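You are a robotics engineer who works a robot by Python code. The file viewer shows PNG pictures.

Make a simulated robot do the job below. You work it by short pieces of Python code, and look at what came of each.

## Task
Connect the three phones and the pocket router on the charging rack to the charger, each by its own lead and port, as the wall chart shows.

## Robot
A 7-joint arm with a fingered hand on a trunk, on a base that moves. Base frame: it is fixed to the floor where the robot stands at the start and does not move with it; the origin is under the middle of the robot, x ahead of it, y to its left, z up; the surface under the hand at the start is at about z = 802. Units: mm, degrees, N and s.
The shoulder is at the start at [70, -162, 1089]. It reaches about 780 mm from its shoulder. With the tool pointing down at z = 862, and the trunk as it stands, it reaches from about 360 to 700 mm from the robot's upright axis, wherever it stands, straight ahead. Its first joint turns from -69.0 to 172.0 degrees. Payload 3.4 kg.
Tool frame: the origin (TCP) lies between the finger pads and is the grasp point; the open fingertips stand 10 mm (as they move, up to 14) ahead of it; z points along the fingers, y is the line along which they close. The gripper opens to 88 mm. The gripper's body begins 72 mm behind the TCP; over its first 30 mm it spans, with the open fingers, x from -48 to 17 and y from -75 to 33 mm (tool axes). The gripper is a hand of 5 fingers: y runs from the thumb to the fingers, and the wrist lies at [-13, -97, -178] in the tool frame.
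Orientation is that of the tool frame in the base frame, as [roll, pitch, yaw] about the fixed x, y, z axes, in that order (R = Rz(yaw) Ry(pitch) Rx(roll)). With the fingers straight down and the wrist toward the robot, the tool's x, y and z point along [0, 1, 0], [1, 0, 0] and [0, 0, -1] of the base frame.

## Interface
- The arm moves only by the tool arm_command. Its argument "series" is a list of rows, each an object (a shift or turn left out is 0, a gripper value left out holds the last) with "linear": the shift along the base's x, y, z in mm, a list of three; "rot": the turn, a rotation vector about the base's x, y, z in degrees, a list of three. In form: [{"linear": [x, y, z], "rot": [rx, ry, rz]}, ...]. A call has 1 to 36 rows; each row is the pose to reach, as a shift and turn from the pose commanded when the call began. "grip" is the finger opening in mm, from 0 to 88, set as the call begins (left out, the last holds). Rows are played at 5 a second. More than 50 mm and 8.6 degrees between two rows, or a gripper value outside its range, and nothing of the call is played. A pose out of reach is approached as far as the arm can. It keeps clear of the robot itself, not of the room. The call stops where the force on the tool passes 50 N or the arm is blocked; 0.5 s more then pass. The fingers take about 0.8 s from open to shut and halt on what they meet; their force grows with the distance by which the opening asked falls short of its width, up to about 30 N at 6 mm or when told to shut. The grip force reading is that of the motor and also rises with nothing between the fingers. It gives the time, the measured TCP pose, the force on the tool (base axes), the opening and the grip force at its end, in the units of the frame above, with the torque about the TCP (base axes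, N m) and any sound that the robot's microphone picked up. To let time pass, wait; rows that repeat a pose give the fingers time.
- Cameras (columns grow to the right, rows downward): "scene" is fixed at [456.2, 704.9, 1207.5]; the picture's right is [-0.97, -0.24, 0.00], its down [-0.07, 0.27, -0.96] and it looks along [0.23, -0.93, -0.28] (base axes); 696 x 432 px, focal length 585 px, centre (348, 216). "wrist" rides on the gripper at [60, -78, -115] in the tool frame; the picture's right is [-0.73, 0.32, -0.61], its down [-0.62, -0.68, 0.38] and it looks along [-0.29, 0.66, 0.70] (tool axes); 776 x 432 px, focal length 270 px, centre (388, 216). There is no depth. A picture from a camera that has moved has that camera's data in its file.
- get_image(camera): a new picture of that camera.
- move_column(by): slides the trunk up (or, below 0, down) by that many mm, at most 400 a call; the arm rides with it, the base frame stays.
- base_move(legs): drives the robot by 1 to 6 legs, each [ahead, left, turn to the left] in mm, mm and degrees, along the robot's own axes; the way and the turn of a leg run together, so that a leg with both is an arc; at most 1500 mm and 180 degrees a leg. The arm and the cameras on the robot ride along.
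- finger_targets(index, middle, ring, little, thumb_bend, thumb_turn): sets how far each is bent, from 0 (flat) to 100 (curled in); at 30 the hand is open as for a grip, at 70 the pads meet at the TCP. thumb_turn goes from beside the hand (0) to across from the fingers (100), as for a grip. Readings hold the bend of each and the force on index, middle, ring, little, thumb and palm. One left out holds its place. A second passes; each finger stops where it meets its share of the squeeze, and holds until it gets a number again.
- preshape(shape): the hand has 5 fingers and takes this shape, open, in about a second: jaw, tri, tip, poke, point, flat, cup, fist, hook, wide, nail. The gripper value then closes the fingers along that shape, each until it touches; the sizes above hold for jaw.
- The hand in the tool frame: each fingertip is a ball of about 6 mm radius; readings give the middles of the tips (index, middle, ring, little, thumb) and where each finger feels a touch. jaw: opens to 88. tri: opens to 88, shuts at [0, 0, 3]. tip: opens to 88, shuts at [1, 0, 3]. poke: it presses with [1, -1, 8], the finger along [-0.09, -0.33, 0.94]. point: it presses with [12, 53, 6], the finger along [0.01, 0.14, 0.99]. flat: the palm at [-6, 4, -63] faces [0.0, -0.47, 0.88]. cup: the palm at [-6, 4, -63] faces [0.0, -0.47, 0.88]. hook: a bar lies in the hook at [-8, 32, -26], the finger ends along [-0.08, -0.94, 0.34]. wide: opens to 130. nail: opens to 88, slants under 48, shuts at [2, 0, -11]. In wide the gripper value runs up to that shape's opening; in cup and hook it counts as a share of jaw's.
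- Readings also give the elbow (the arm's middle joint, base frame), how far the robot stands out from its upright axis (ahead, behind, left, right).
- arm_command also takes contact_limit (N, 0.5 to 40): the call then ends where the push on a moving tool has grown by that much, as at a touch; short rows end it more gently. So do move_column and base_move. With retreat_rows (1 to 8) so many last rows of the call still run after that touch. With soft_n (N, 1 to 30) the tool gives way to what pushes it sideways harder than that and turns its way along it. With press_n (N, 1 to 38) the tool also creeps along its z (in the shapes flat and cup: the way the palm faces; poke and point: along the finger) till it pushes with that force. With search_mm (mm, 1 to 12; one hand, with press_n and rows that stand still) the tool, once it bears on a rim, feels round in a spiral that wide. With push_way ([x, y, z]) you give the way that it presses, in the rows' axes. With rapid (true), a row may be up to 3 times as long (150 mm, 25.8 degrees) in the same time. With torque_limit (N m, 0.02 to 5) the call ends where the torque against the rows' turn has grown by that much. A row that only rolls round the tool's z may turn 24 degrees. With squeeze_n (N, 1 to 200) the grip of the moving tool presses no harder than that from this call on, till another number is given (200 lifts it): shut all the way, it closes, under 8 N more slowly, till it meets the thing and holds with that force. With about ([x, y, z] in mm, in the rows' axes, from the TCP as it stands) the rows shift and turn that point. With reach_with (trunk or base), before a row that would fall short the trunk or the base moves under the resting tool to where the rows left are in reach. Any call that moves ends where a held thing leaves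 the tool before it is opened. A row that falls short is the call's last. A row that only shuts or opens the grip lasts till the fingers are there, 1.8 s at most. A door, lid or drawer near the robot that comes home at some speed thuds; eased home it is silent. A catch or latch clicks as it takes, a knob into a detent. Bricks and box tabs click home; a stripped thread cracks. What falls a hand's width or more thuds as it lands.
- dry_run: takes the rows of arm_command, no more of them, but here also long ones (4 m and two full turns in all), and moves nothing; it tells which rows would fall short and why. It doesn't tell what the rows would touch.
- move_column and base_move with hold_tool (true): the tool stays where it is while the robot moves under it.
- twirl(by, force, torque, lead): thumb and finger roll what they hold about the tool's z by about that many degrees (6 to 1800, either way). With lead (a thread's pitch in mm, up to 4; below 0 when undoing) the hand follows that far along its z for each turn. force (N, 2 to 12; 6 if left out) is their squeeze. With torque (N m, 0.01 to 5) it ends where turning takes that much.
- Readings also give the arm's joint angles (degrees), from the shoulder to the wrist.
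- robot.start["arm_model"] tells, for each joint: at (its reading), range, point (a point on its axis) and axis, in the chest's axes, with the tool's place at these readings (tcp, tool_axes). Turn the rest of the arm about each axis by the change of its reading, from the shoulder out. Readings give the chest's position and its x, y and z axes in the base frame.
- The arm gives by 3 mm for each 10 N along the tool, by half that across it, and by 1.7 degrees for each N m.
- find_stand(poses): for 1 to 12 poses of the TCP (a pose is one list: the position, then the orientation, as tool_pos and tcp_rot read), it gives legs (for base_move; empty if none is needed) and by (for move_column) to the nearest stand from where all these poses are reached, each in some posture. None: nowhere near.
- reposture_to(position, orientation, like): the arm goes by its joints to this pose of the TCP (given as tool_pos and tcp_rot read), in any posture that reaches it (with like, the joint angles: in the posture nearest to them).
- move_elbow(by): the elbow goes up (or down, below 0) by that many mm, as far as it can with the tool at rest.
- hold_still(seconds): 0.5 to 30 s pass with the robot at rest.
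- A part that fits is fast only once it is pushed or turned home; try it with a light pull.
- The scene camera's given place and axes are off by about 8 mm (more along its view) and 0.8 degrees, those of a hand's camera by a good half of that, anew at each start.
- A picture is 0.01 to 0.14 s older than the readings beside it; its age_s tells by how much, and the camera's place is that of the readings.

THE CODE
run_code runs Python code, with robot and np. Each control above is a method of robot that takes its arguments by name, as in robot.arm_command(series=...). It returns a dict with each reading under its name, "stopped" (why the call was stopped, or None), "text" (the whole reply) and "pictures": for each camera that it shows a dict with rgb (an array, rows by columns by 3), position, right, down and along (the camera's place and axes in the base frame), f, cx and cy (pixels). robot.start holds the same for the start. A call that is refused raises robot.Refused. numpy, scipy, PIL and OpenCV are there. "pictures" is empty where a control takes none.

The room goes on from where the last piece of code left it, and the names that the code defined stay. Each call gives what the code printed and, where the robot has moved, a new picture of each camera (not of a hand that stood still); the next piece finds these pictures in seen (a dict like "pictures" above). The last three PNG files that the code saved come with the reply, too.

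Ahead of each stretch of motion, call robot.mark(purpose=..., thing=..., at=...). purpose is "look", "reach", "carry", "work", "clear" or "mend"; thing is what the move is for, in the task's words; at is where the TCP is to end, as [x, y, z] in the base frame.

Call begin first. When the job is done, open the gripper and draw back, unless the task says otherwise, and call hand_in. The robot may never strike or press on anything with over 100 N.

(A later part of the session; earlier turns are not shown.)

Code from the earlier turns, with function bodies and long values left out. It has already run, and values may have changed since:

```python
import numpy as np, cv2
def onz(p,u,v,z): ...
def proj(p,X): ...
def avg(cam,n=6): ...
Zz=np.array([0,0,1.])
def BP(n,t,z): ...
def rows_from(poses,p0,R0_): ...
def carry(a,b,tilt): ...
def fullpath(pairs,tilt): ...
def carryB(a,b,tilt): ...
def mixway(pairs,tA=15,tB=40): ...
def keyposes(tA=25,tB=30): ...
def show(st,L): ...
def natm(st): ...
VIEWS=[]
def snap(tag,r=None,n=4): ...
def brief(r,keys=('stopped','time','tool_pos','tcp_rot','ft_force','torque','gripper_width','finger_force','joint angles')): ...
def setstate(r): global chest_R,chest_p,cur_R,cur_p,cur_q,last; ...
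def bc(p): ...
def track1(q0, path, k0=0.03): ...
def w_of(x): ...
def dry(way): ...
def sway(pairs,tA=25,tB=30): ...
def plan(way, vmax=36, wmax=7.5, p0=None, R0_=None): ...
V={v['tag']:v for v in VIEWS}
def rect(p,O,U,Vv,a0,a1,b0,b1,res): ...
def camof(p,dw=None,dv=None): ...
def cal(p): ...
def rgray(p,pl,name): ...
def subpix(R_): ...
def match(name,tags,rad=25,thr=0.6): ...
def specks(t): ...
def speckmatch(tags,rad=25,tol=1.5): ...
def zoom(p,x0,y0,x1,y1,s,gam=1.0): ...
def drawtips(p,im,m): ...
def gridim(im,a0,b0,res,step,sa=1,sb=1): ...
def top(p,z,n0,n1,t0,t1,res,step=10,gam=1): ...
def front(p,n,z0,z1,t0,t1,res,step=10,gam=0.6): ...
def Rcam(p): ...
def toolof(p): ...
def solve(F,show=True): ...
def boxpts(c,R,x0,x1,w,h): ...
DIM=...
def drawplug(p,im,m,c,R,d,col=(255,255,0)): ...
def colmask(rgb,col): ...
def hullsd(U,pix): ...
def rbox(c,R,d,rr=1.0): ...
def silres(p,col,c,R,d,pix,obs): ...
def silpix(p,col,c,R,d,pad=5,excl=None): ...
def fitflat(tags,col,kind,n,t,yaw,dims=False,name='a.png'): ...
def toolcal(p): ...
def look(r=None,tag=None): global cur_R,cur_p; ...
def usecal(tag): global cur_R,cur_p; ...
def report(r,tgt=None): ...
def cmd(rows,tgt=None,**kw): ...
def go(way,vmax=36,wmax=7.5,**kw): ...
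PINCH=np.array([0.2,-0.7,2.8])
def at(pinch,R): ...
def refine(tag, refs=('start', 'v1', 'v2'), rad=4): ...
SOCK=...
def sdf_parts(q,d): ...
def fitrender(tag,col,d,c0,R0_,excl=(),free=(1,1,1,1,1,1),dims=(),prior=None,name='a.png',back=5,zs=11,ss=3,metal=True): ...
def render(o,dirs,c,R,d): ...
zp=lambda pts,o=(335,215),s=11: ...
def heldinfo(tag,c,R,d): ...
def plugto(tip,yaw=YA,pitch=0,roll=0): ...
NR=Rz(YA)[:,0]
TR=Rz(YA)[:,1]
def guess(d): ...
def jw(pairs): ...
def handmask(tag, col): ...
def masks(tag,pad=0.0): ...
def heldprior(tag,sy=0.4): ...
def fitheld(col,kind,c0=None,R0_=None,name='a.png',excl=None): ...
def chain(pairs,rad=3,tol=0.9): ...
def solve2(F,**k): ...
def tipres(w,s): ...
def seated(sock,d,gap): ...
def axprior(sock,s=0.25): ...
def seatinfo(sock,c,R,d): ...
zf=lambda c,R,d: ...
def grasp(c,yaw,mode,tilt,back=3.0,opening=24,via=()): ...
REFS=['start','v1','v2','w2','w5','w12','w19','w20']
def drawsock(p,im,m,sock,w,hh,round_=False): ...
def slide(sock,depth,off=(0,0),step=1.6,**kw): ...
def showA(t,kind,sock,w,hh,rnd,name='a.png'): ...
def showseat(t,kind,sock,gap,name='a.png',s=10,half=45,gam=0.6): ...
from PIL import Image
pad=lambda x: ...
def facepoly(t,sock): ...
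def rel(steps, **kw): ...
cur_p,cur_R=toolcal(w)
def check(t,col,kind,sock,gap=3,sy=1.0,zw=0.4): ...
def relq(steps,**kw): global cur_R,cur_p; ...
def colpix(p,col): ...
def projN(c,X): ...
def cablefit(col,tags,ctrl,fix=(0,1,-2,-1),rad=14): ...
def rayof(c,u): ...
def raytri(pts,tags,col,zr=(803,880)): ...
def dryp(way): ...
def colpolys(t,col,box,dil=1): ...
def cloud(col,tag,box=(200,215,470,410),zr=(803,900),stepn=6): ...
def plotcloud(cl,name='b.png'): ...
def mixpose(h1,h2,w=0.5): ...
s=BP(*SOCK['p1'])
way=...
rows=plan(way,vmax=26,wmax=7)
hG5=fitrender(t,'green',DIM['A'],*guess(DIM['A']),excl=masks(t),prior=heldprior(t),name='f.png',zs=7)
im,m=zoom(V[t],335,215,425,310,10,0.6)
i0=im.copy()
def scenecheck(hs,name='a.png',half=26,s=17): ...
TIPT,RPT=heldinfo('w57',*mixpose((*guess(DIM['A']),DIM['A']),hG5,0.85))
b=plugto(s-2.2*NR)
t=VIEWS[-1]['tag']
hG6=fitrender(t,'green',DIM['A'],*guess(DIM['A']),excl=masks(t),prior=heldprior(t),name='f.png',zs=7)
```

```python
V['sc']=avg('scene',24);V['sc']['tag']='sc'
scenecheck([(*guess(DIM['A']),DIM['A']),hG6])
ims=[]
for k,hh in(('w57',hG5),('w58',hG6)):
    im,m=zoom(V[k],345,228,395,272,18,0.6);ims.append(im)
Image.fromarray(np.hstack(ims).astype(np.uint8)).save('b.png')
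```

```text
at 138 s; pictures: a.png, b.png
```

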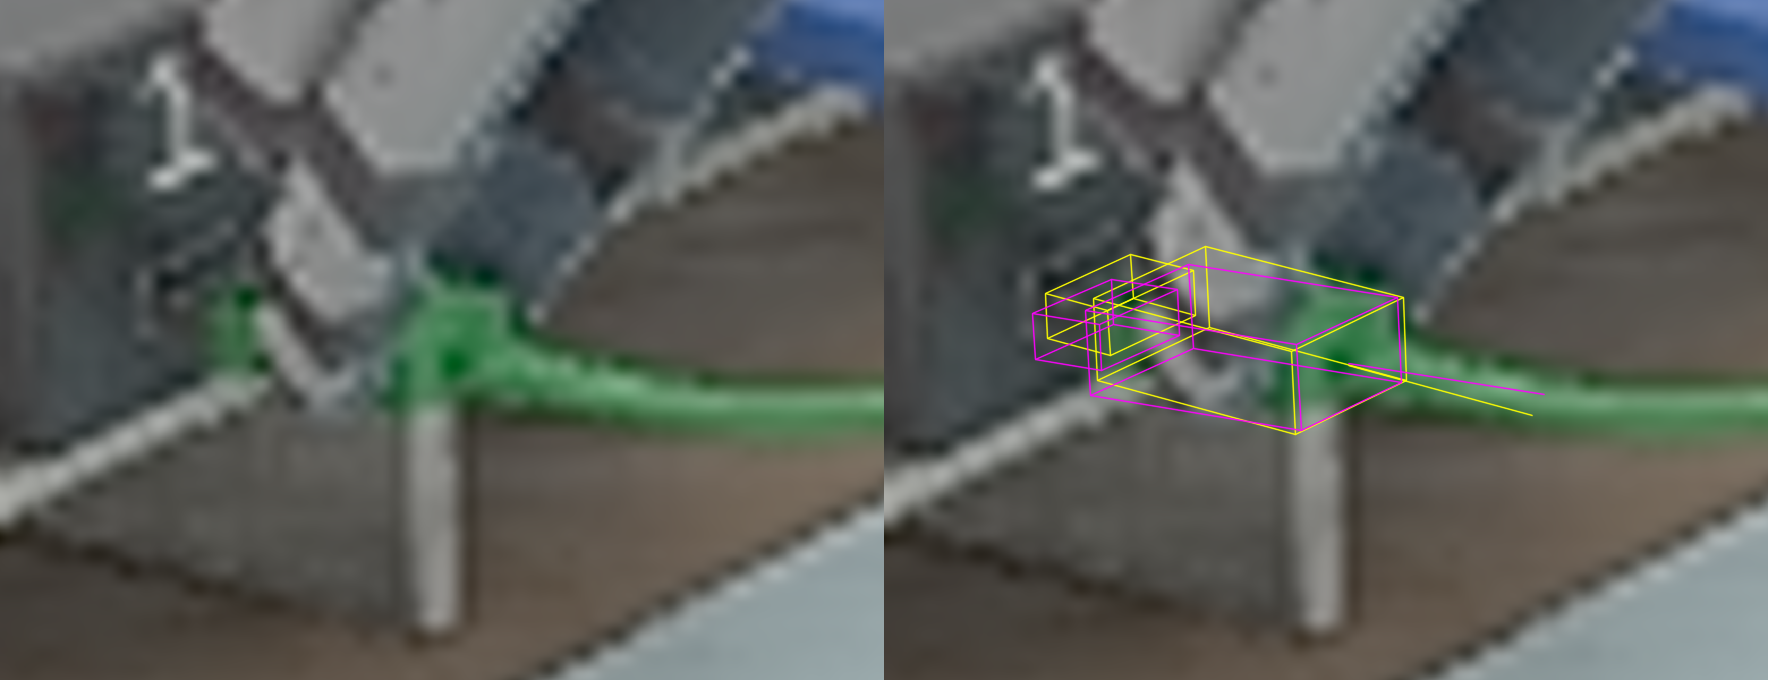

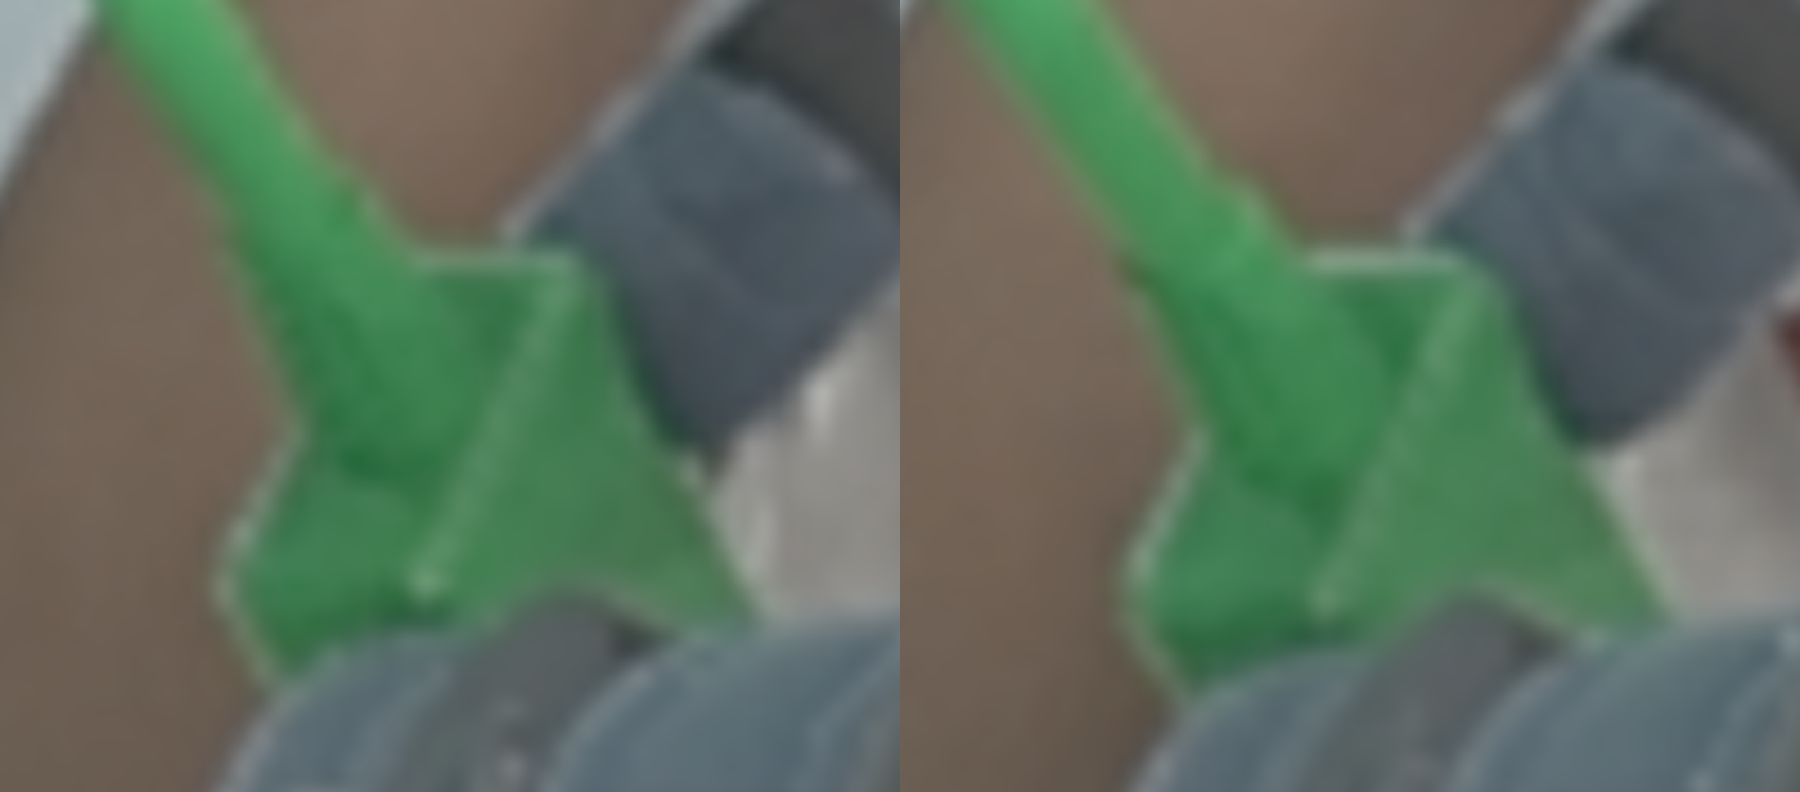

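```python
SOCK['p1']=(832.0,148.9,855.65);SOCK['p2']=(831.9,118.85,855.65);SOCK['p3']=(831.7,88.85,855.65)
TIPT,RPT=heldinfo('w58',*mixpose((*guess(DIM['A']),DIM['A']),hG6,0.45))
def enter(sock,depth=6.0,off=(0,0),limit=2.5,**kw):
    s=BP(*SOCK[sock])+off[0]*TR+off[1]*Zz;d0=(cur_p+cur_R@TIPT-s)@NR
    ds=[min(d0+0.7,-1.8) if d0<-2.5 else d0,-1.2]+list(np.arange(0.3,depth+0.01,1.4))
    rows=rows_from([plugto(s+d*NR) for d in ds],cur_p,cur_R)
    r=cmd(rows,plugto(s+depth*NR),contact_limit=limit,**kw);t=VIEWS[-1]['tag'];refine(t,tuple(REFS));usecal(t);print('tip (if held as before)',bc(cur_p+cur_R@TIPT),SOCK[sock]);return t
robot.mark(purpose='work',thing='green lead, USB-A plug into port 1',at=[float(x) for x in plugto(BP(*SOCK['p1'])+7.8*NR)[0]])
t=enter('p1',6.0)
hG7=fitrender(t,'green',DIM['A'],*guess(DIM['A']),excl=masks(t),prior=heldprior(t),name='f.png',zs=7);_=heldinfo(t,*hG7)
V['sc']=avg('scene',12);V['sc']['tag']='sc'
scenecheck([(*guess(DIM['A']),DIM['A']),hG7])
Image.fromarray(np.hstack([zoom(V[k],345,228,395,272,18,0.6)[0] for k in('w58',t)]).astype(np.uint8)).save('b.png')
```

```text
finger balls in plug axes [-5.4  9.6  3.8] [ -5.7 -12.    4.7]
roll,pitch(+nose down),yaw vs rack [1.5 1.6 2.1] tip [828.9 151.5 854.9]
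w59 err [-4.1  0.4 -0.7] [ 0.  -0.2  0.1] bench [807.2 151.1 862.3] F [-1.6 -0.4  1.1] T [ 0.02 -0.    0.01] w 6.9 ff 7.5 [8.8, 0.1, 0.1, 0.1, 9.0, 0.0] stop stopped in row 6: the force on the tool changed by as much as was asked; the commanded pose now lies on the row's line, as far along as the tool got t 140.2 q [-25  68 -25  76  20  15  -1]
    fingertips: [[1.0, 9.9, 3.7], [-6.6, -2.4, -48.8], [-20.9, -3.7, -54.8], [-30.9, -4.7, -59.2], [0.2, -12.7, 3.1]]
    touch: [[0.3, 6.9, 4.4], -, -, -, [0.3, -8.4, 3.3]]
    joints allow a turn about the tool's z of: [110.0, -220.0]
    stopped in row 6: the force on the tool changed by as much as was asked; the commanded pose now lies on the row's line, as far along as the tool got
w59 258 specks [-0.58 -0.71 -0.11] [ 0.03  0.01 -0.02]
tip (if held as before) [833.33 148.64 854.88] (832.0, 148.9, 855.65)
w59 fit [ 1.51  2.19 -1.83  2.62  3.46  2.54] sd [0.31 0.28 0.3  1.13 1.14 1.03] cost 469 806
finger balls in plug axes [-7.   9.9  4.6] [ -8.2 -12.6   6.6]
roll,pitch(+nose down),yaw vs rack [2.8 3.2 2.7] tip [834.8 151.7 851.9]
at 140 s; pictures: scene, wrist, f.png, a.png, b.png
```

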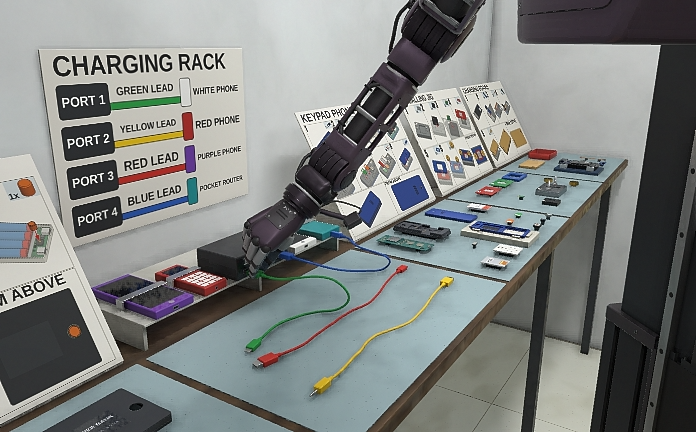

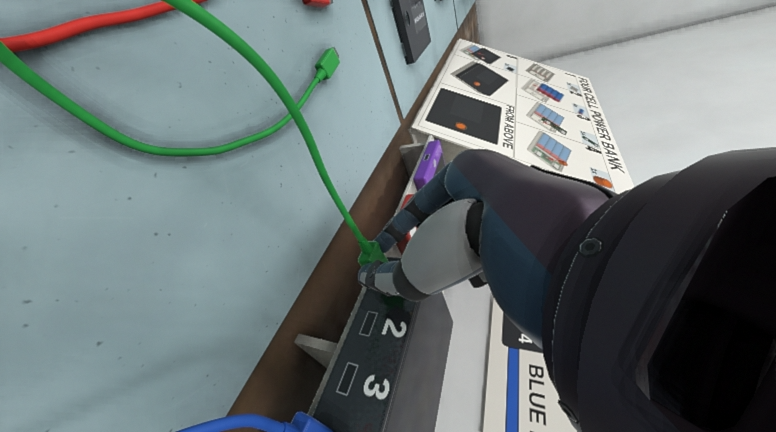

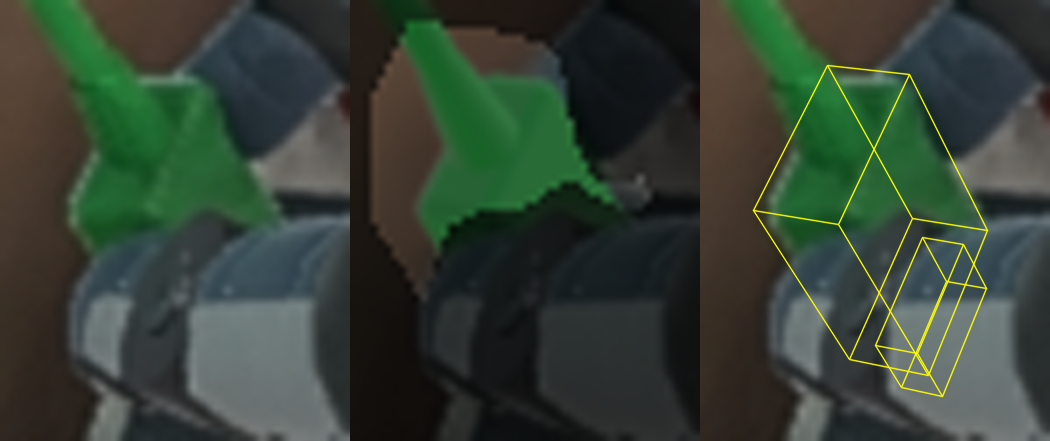

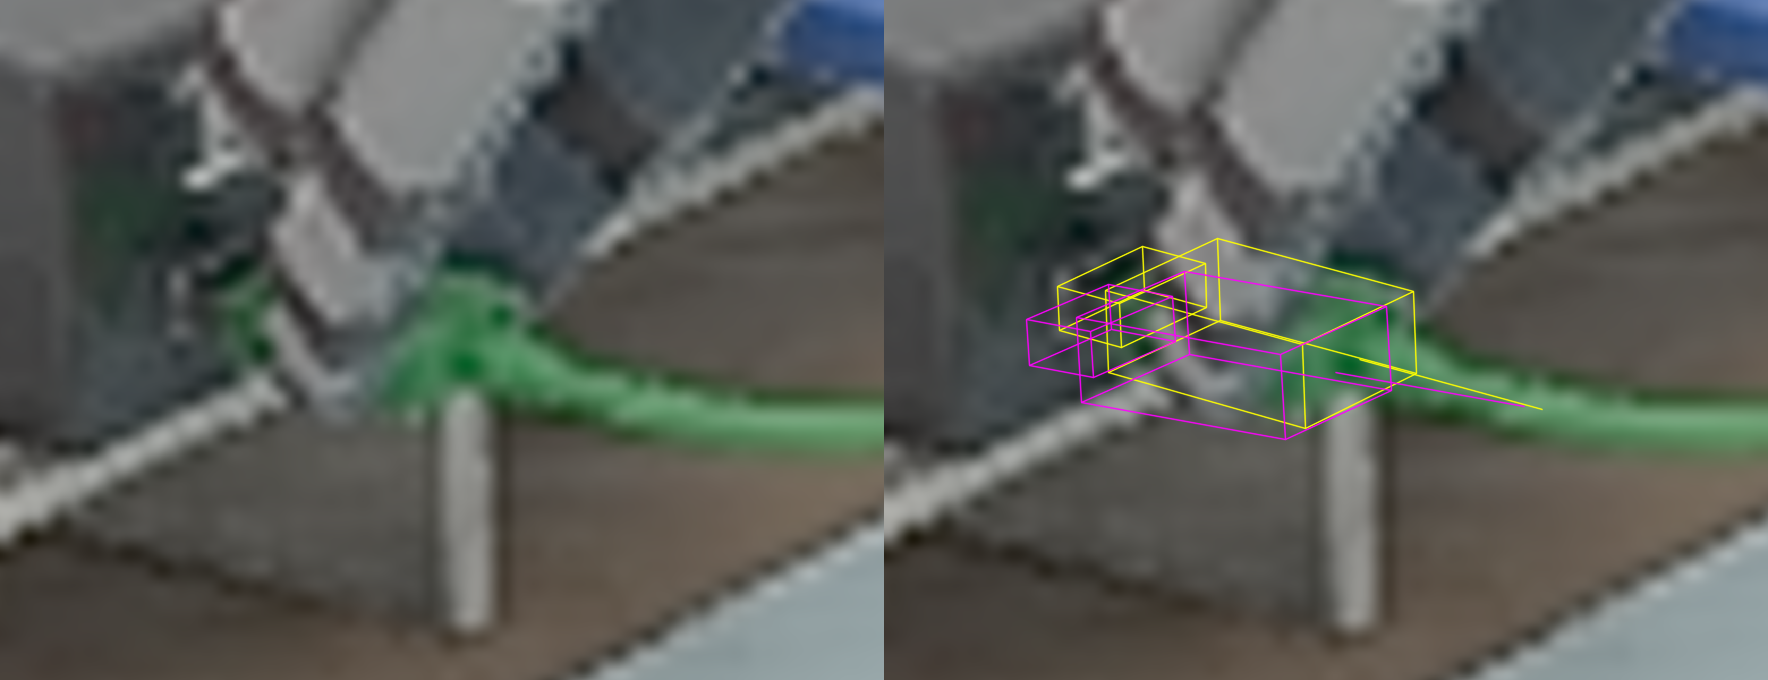

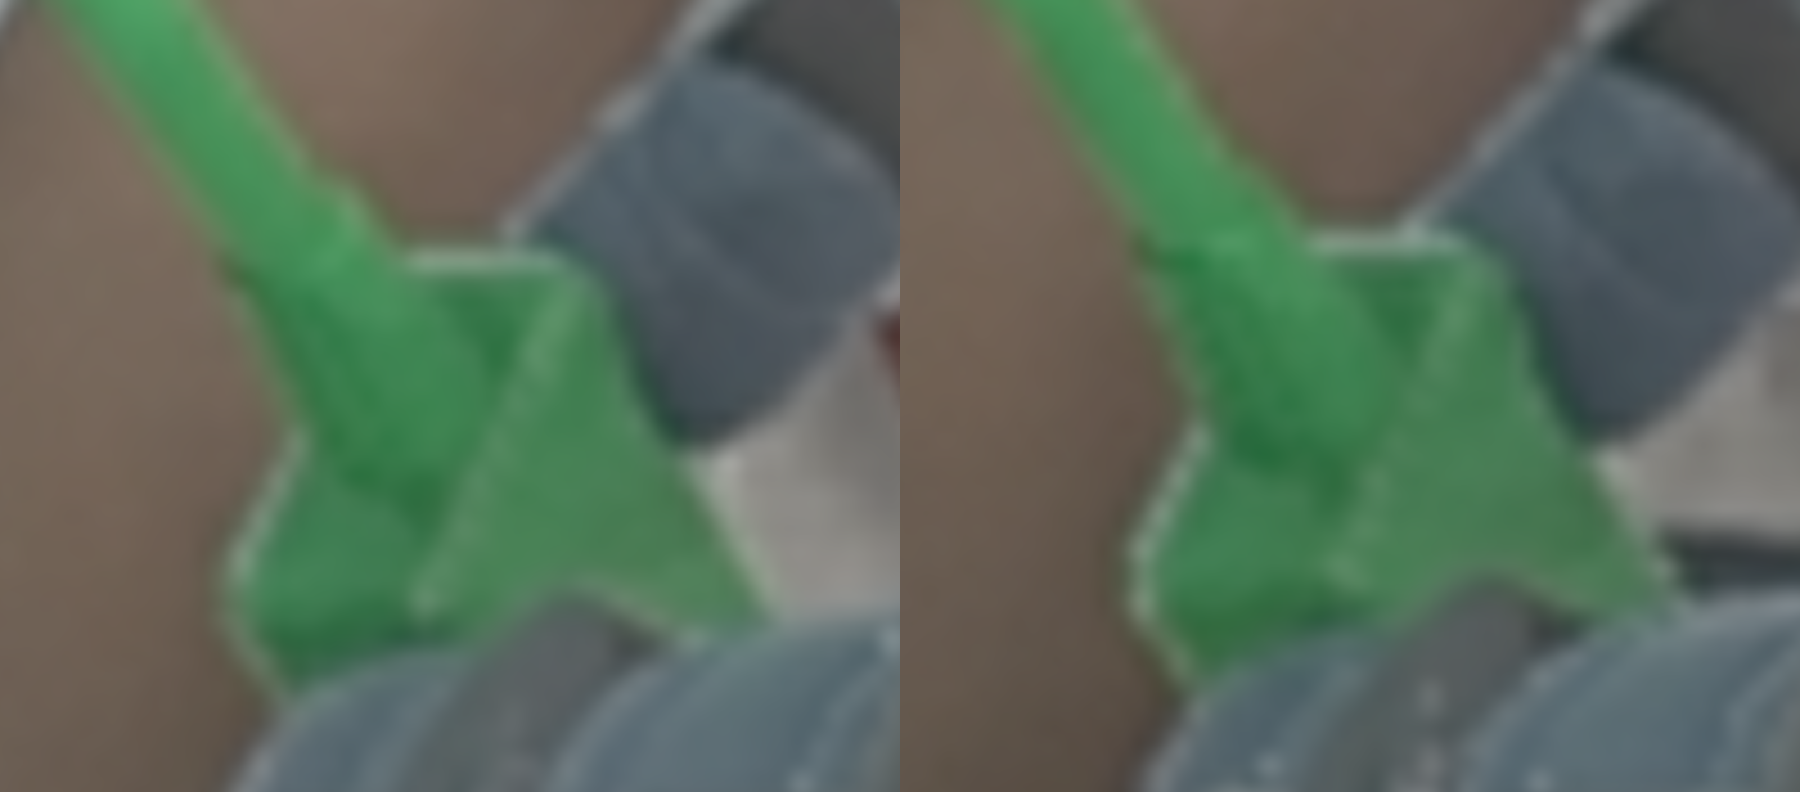

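```python
t=rel([(0.7,-0.2,0.6),(2,-0.3,0.9),(3.5,-0.4,0.9),(5,-0.5,0.9)],contact_limit=6)
hG8=fitrender(t,'green',DIM['A'],*guess(DIM['A']),excl=masks(t),prior=lambda c,R,d:np.r_[axprior('p1',0.4)(c,R,d),heldprior(t,0.6)(c,R,d)],name='f.png',zs=7);_=heldinfo(t,*hG8);seatinfo('p1',*hG8)
V['sc']=avg('scene',12);V['sc']['tag']='sc'
scenecheck([(*guess(DIM['A']),DIM['A']),hG8])
Image.fromarray(np.hstack([zoom(V[k],345,228,395,272,18,0.6)[0] for k in('w59',t)]).astype(np.uint8)).save('b.png')
```

```text
w60 bench [808.6 150.8 864.5] F [-3.8  1.1  0.4] T [ 0.02  0.02 -0.03] w 7.8 ff 12.4 [13.2, 0.0, 0.0, 0.0, 12.8, 0.0] stop stopped in row 4: the force on the tool changed by as much as was asked; the commanded pose now lies on the row's line, as far along as the tool got t 142.1 q [-24  69 -26  75  19  15   0]
    fingertips: [[1.7, 8.4, 4.2], [-6.6, -2.4, -48.8], [-20.9, -3.7, -54.8], [-30.9, -4.7, -59.2], [0.0, -13.4, 3.3]]
    touch: [[0.3, 5.8, 3.3], -, -, -, [-0.4, -10.9, 3.5]]
    joints allow a turn about the tool's z of: [110.0, -220.0]
    stopped in row 4: the force on the tool changed by as much as was asked; the commanded pose now lies on the row's line, as far along as the tool got
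w60 234 specks [ 0.   -0.42 -1.57] [-0.04  0.06  0.01]
tip (if held as before) [835.2 148.5 855.5]
w60 fit [-1.23  0.13  0.75  1.58  1.48  1.73] sd [0.31 0.21 0.2  1.15 0.7  0.63] cost 306 784
finger balls in plug axes [-4.5 10.1  1.7] [ -4.7 -11.6   4. ]
roll,pitch(+nose down),yaw vs rack [1.8 1.4 1.8] tip [834.  149.3 855.7]
p1 gap 5.81 front [826.2 149.1 855.9] roll,pitch,yaw [1.8 1.4 1.8]
at 142 s; pictures: scene, wrist, f.png, a.png, b.png
```

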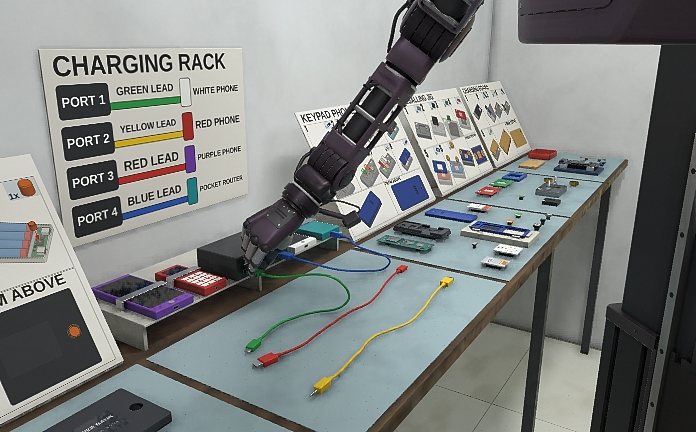

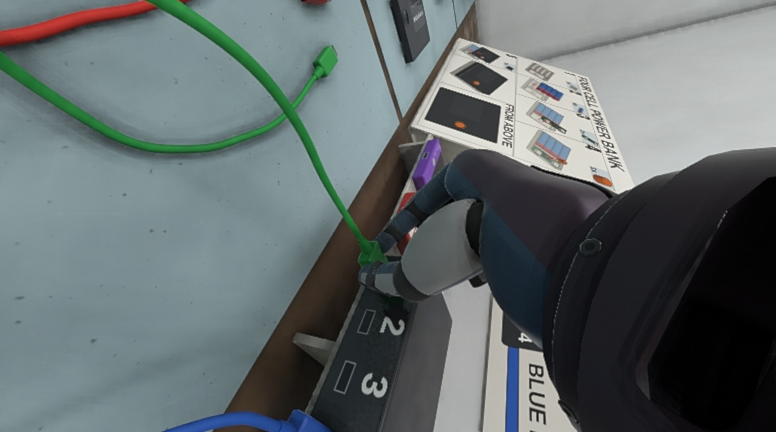

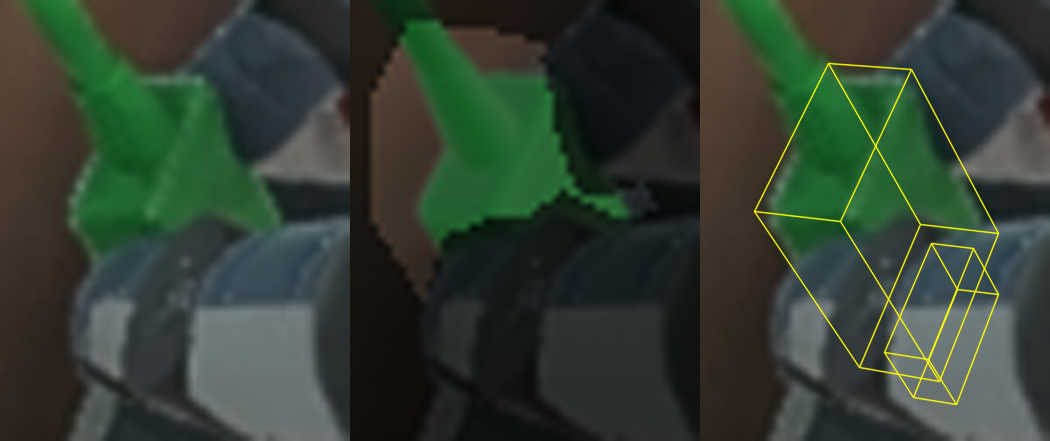

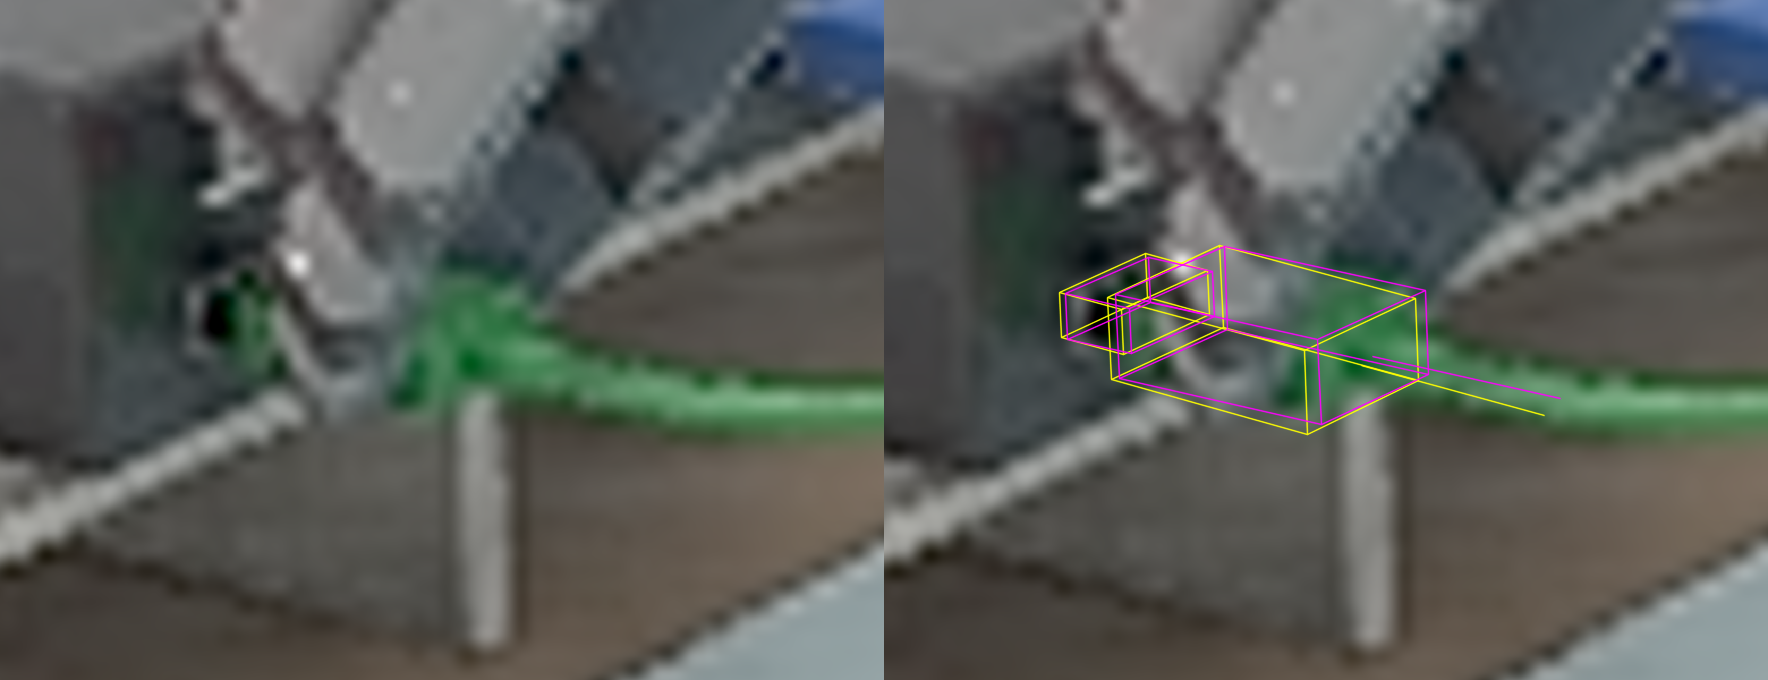

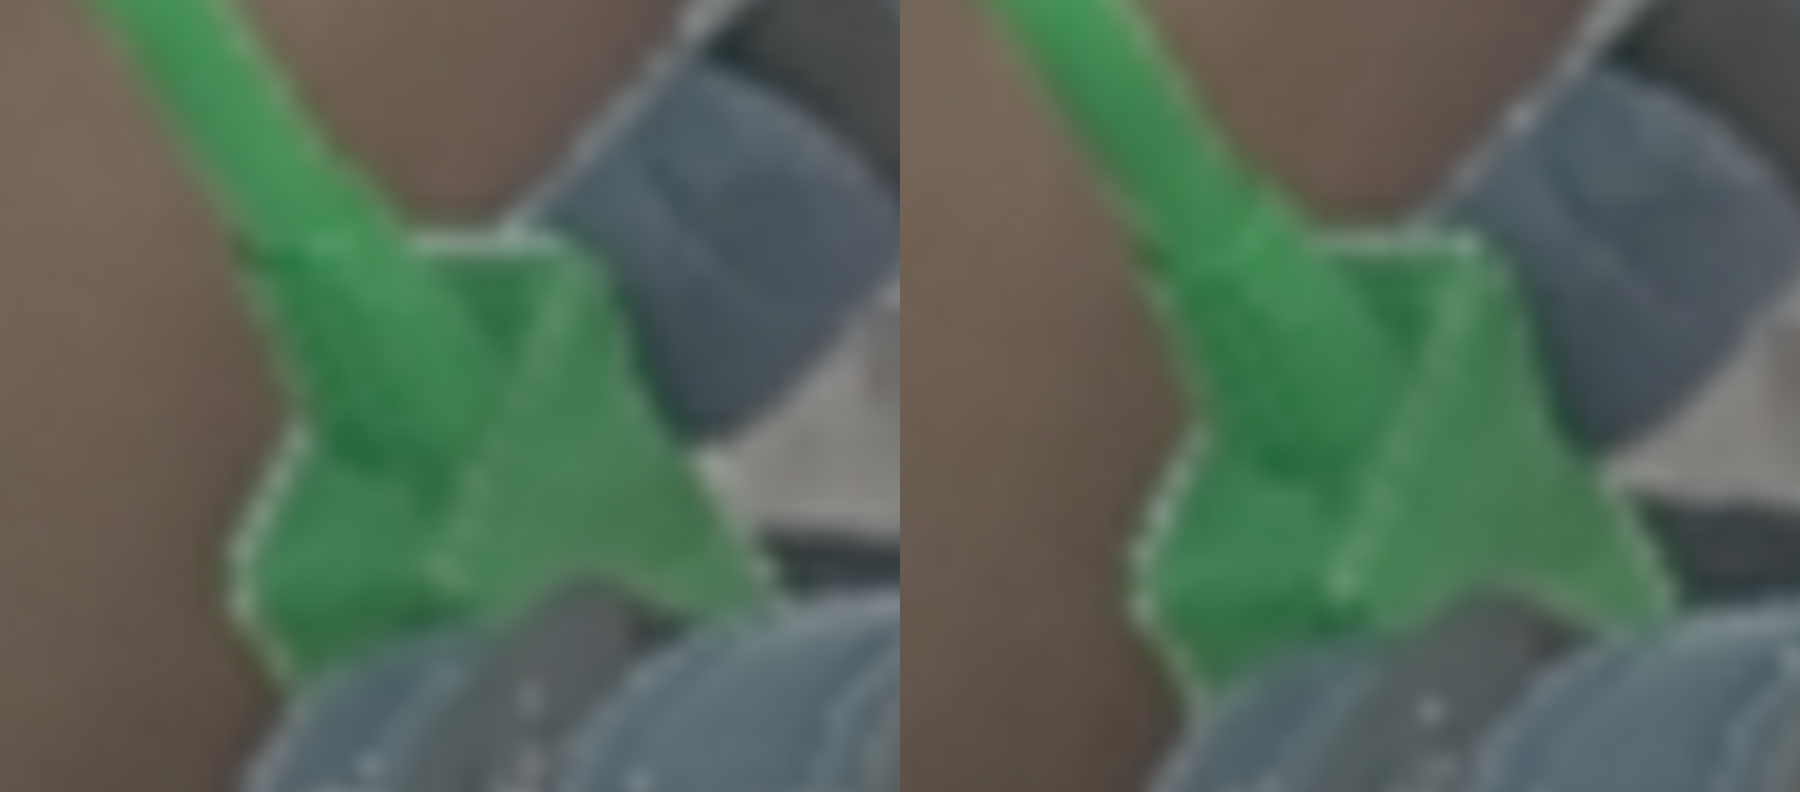

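```python
ta,ra=relq([(1.5,-0.2,0),(4.5,-1.0,0),(8,-2.0,0),(11,-3.0,0),(13.5,-3.5,0),(13.5,-3.5,0)],squeeze_n=24,grip=0,contact_limit=18)
refine(ta,tuple(REFS));usecal(ta);print(bc(cur_p+cur_R@PINCH),'tip as before',bc(cur_p+cur_R@TIPT))
showseat(ta,'A','p1',0.0,name='a.png')
```

```text
w61 bench [817.  148.5 863. ] F [-14.1   4.9   2.6] T [0.03 0.07 0.07] w 6.3 ff 24.0 [29.2, 0.0, 0.0, 0.0, 23.6, 0.1] stop None t 143.6 q [-20  69 -31  72  18  18   3]
    fingertips: [[2.1, 9.1, 3.8], [-6.6, -2.4, -48.8], [-20.9, -3.7, -54.8], [-30.9, -4.7, -59.2], [0.7, -11.8, 2.8]]
    touch: [[1.3, 6.9, 3.9], -, -, -, [0.4, -9.4, 1.8]]
    joints allow a turn about the tool's z of: [120.0, -230.0]
    heard: snap
w61 225 specks [-0.04  0.03  1.09] [-0.01  0.04  0.01]
[818.1  147.78 861.49] tip as before [843.59 146.86 856.57]
at 144 s; pictures: scene, wrist, a.png
```

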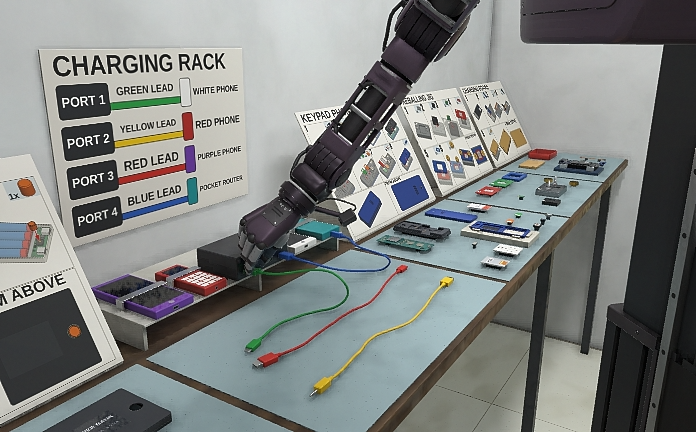

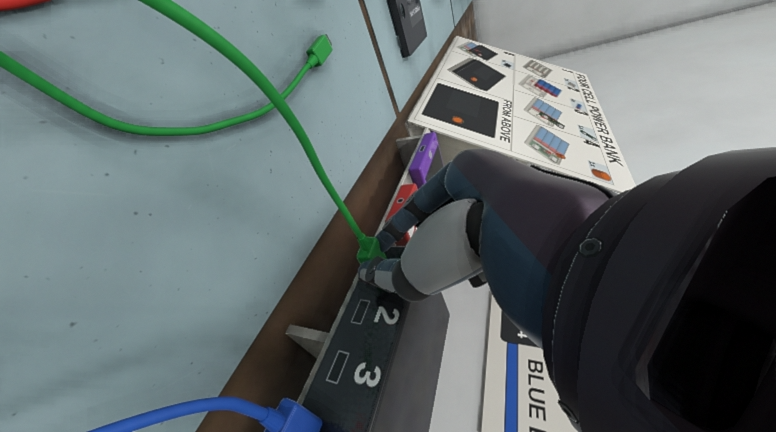

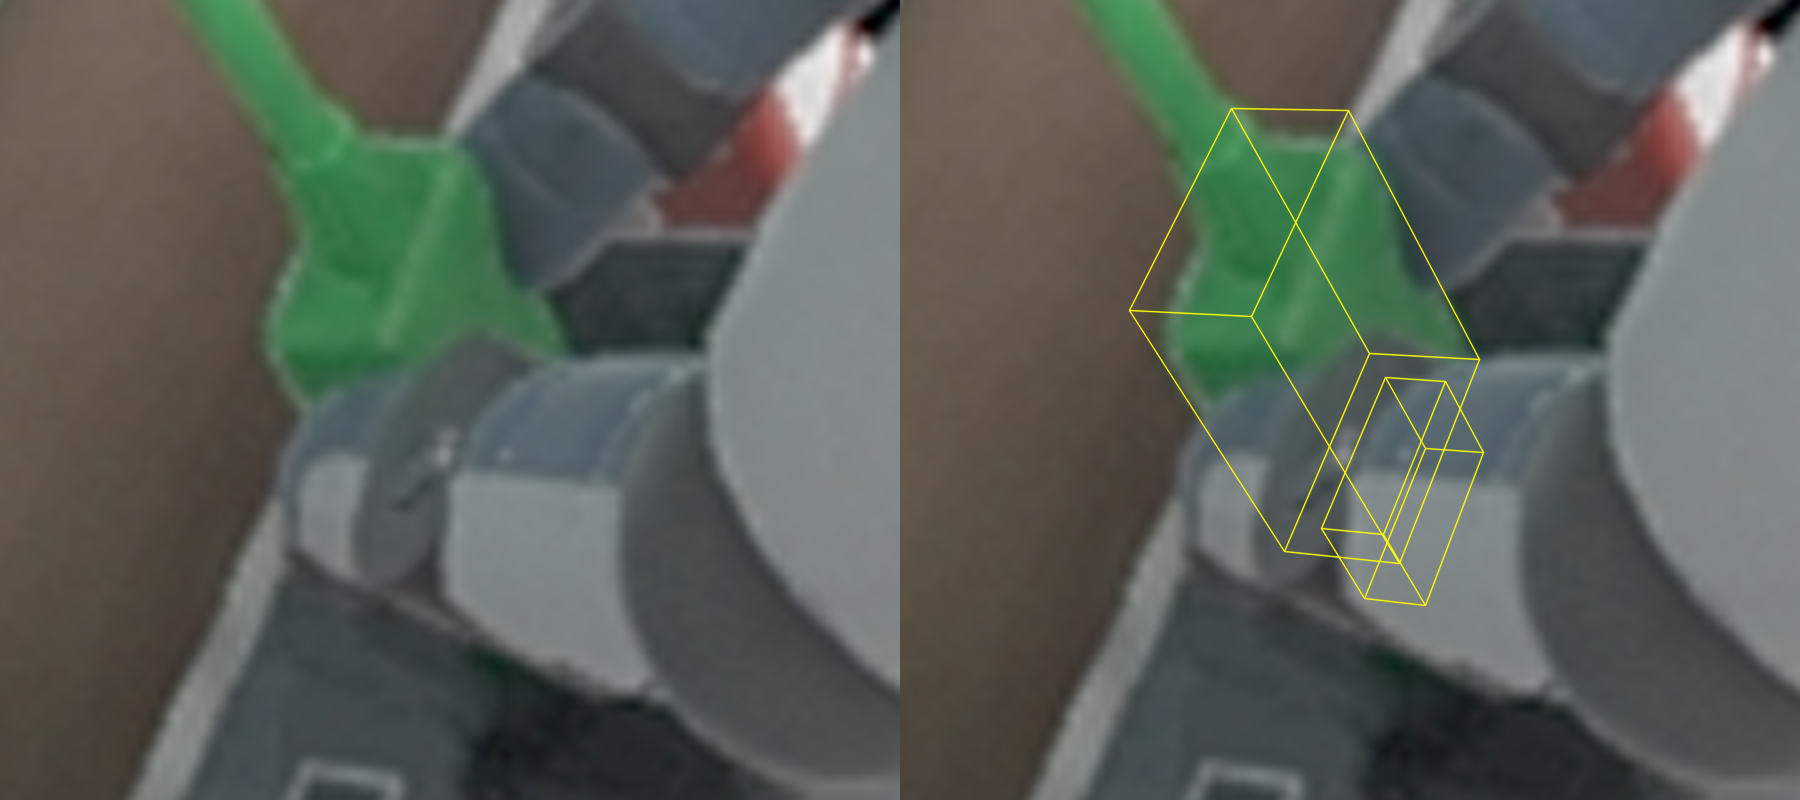

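```python
ta,ra=relq([(-2.5,0.9,0.2),(-6,2.1,0.5),(-9.5,3.0,0.7),(-10.5,3.2,0.7)])
refine(ta,tuple(REFS));usecal(ta);print(bc(cur_p+cur_R@PINCH))
showseat(ta,'A','p1',0.0,name='a.png')
V['sc']=avg('scene',12);V['sc']['tag']='sc'
Image.fromarray(zoom(V['sc'],200,215,470,410,6,0.9)[0].astype(np.uint8)).save('b.png')
```

```text
w62 bench [813.1 149.9 863.2] F [ 1.3 -0.7 -0.6] T [ 0.02 -0.   -0.04] w 6.1 ff 10.6 [11.3, 0.0, 0.1, 0.1, 12.1, 0.1] stop None t 145.2 q [-23  69 -27  75  19  16   1]
    fingertips: [[0.5, 9.3, 3.7], [-7.5, -1.6, -50.4], [-21.3, -3.7, -55.8], [-31.4, -5.8, -60.2], [-1.2, -14.6, 3.2]]
    touch: [[-0.7, 5.5, 3.1], -, -, -, [-1.0, -9.7, 2.4]]
    joints allow a turn about the tool's z of: [110.0, -230.0]
w62 240 specks [ 0.7  -0.12  0.19] [-0.04  0.    0.  ]
[815.05 149.03 860.89]
at 145 s; pictures: scene, wrist, a.png, b.png
```

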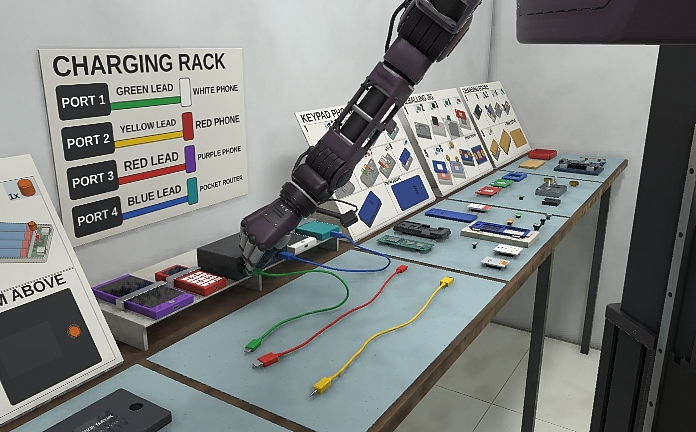

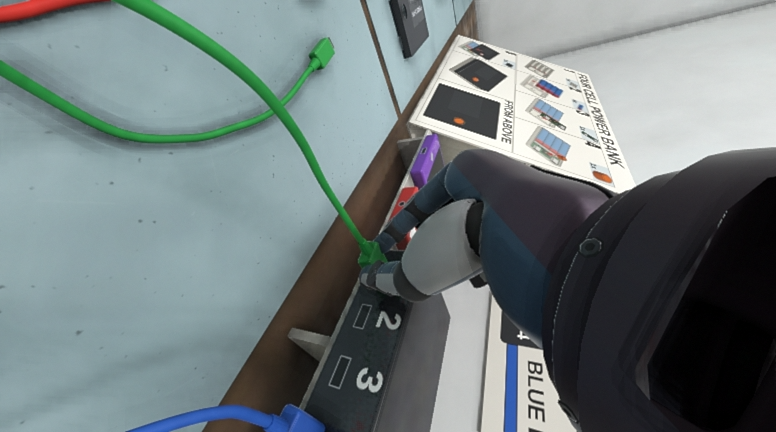

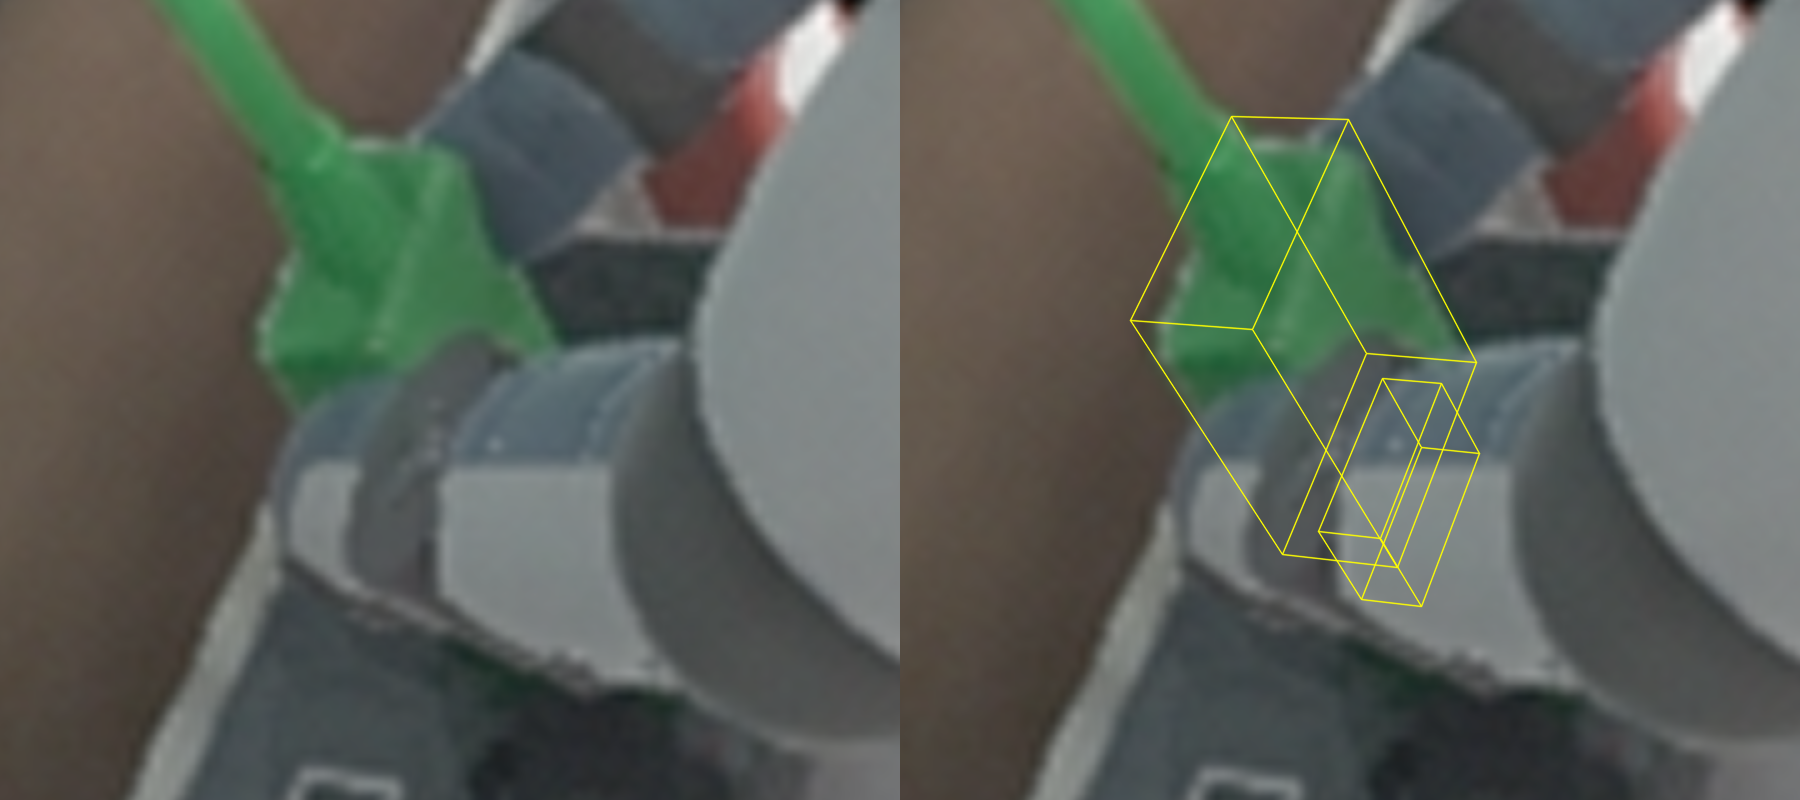

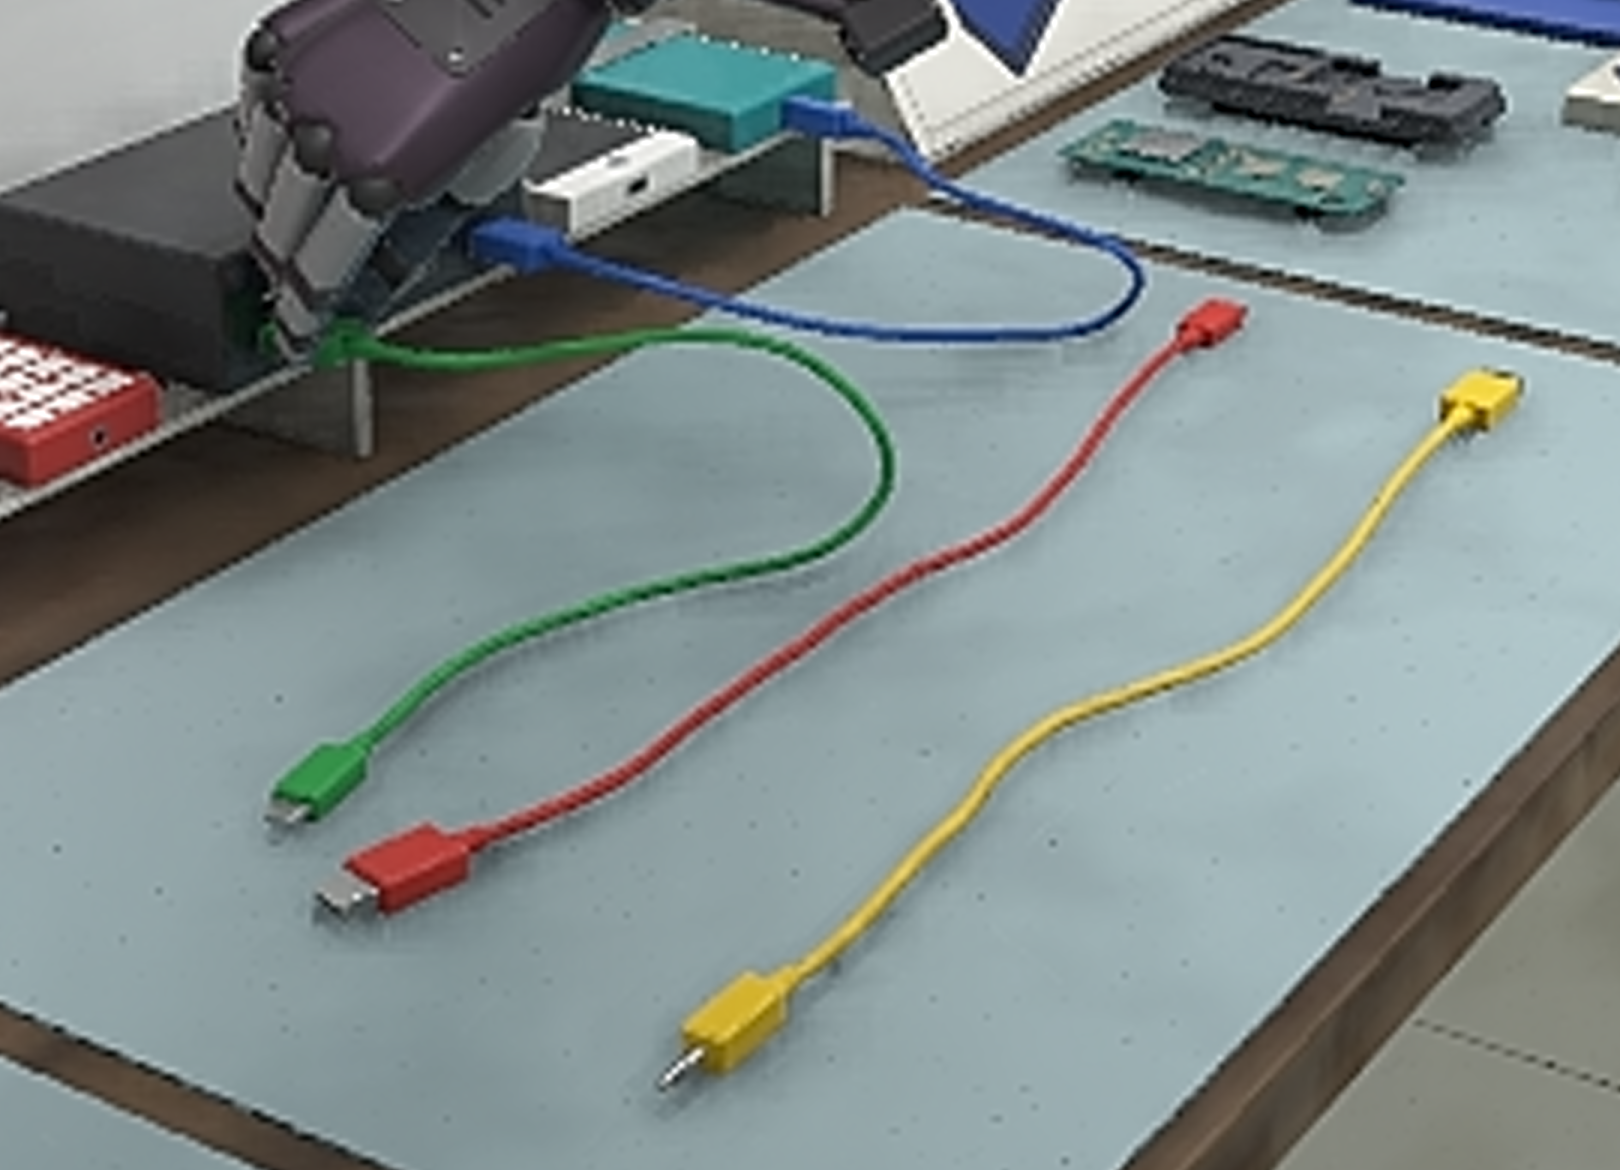

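```python
DIM['C']=dict(DIM['M']);DIM['C'].update(W=12.5,H=7.6,l=6.5,w=8.3,h=2.6)
print(bc(onz(cal(V['sc']),(200+320/6,215+778/6),807)) if True else '')
hC=fitflat(['sc','w62'],'green','C',712,262,85,name='a.png')
```

```text
Traceback (most recent call last):
  File "code126", line 3, in <module>
    print(bc(onz(cal(V['sc']),(200+320/6,215+778/6),807)) if True else '')
             ~~~^^^^^^^^^^^^^^^^^^^^^^^^^^^^^^^^^^^^^^^^
TypeError: onz() missing 1 required positional argument: 'z'
at 145 s; pictures: none, as the robot has not moved
```

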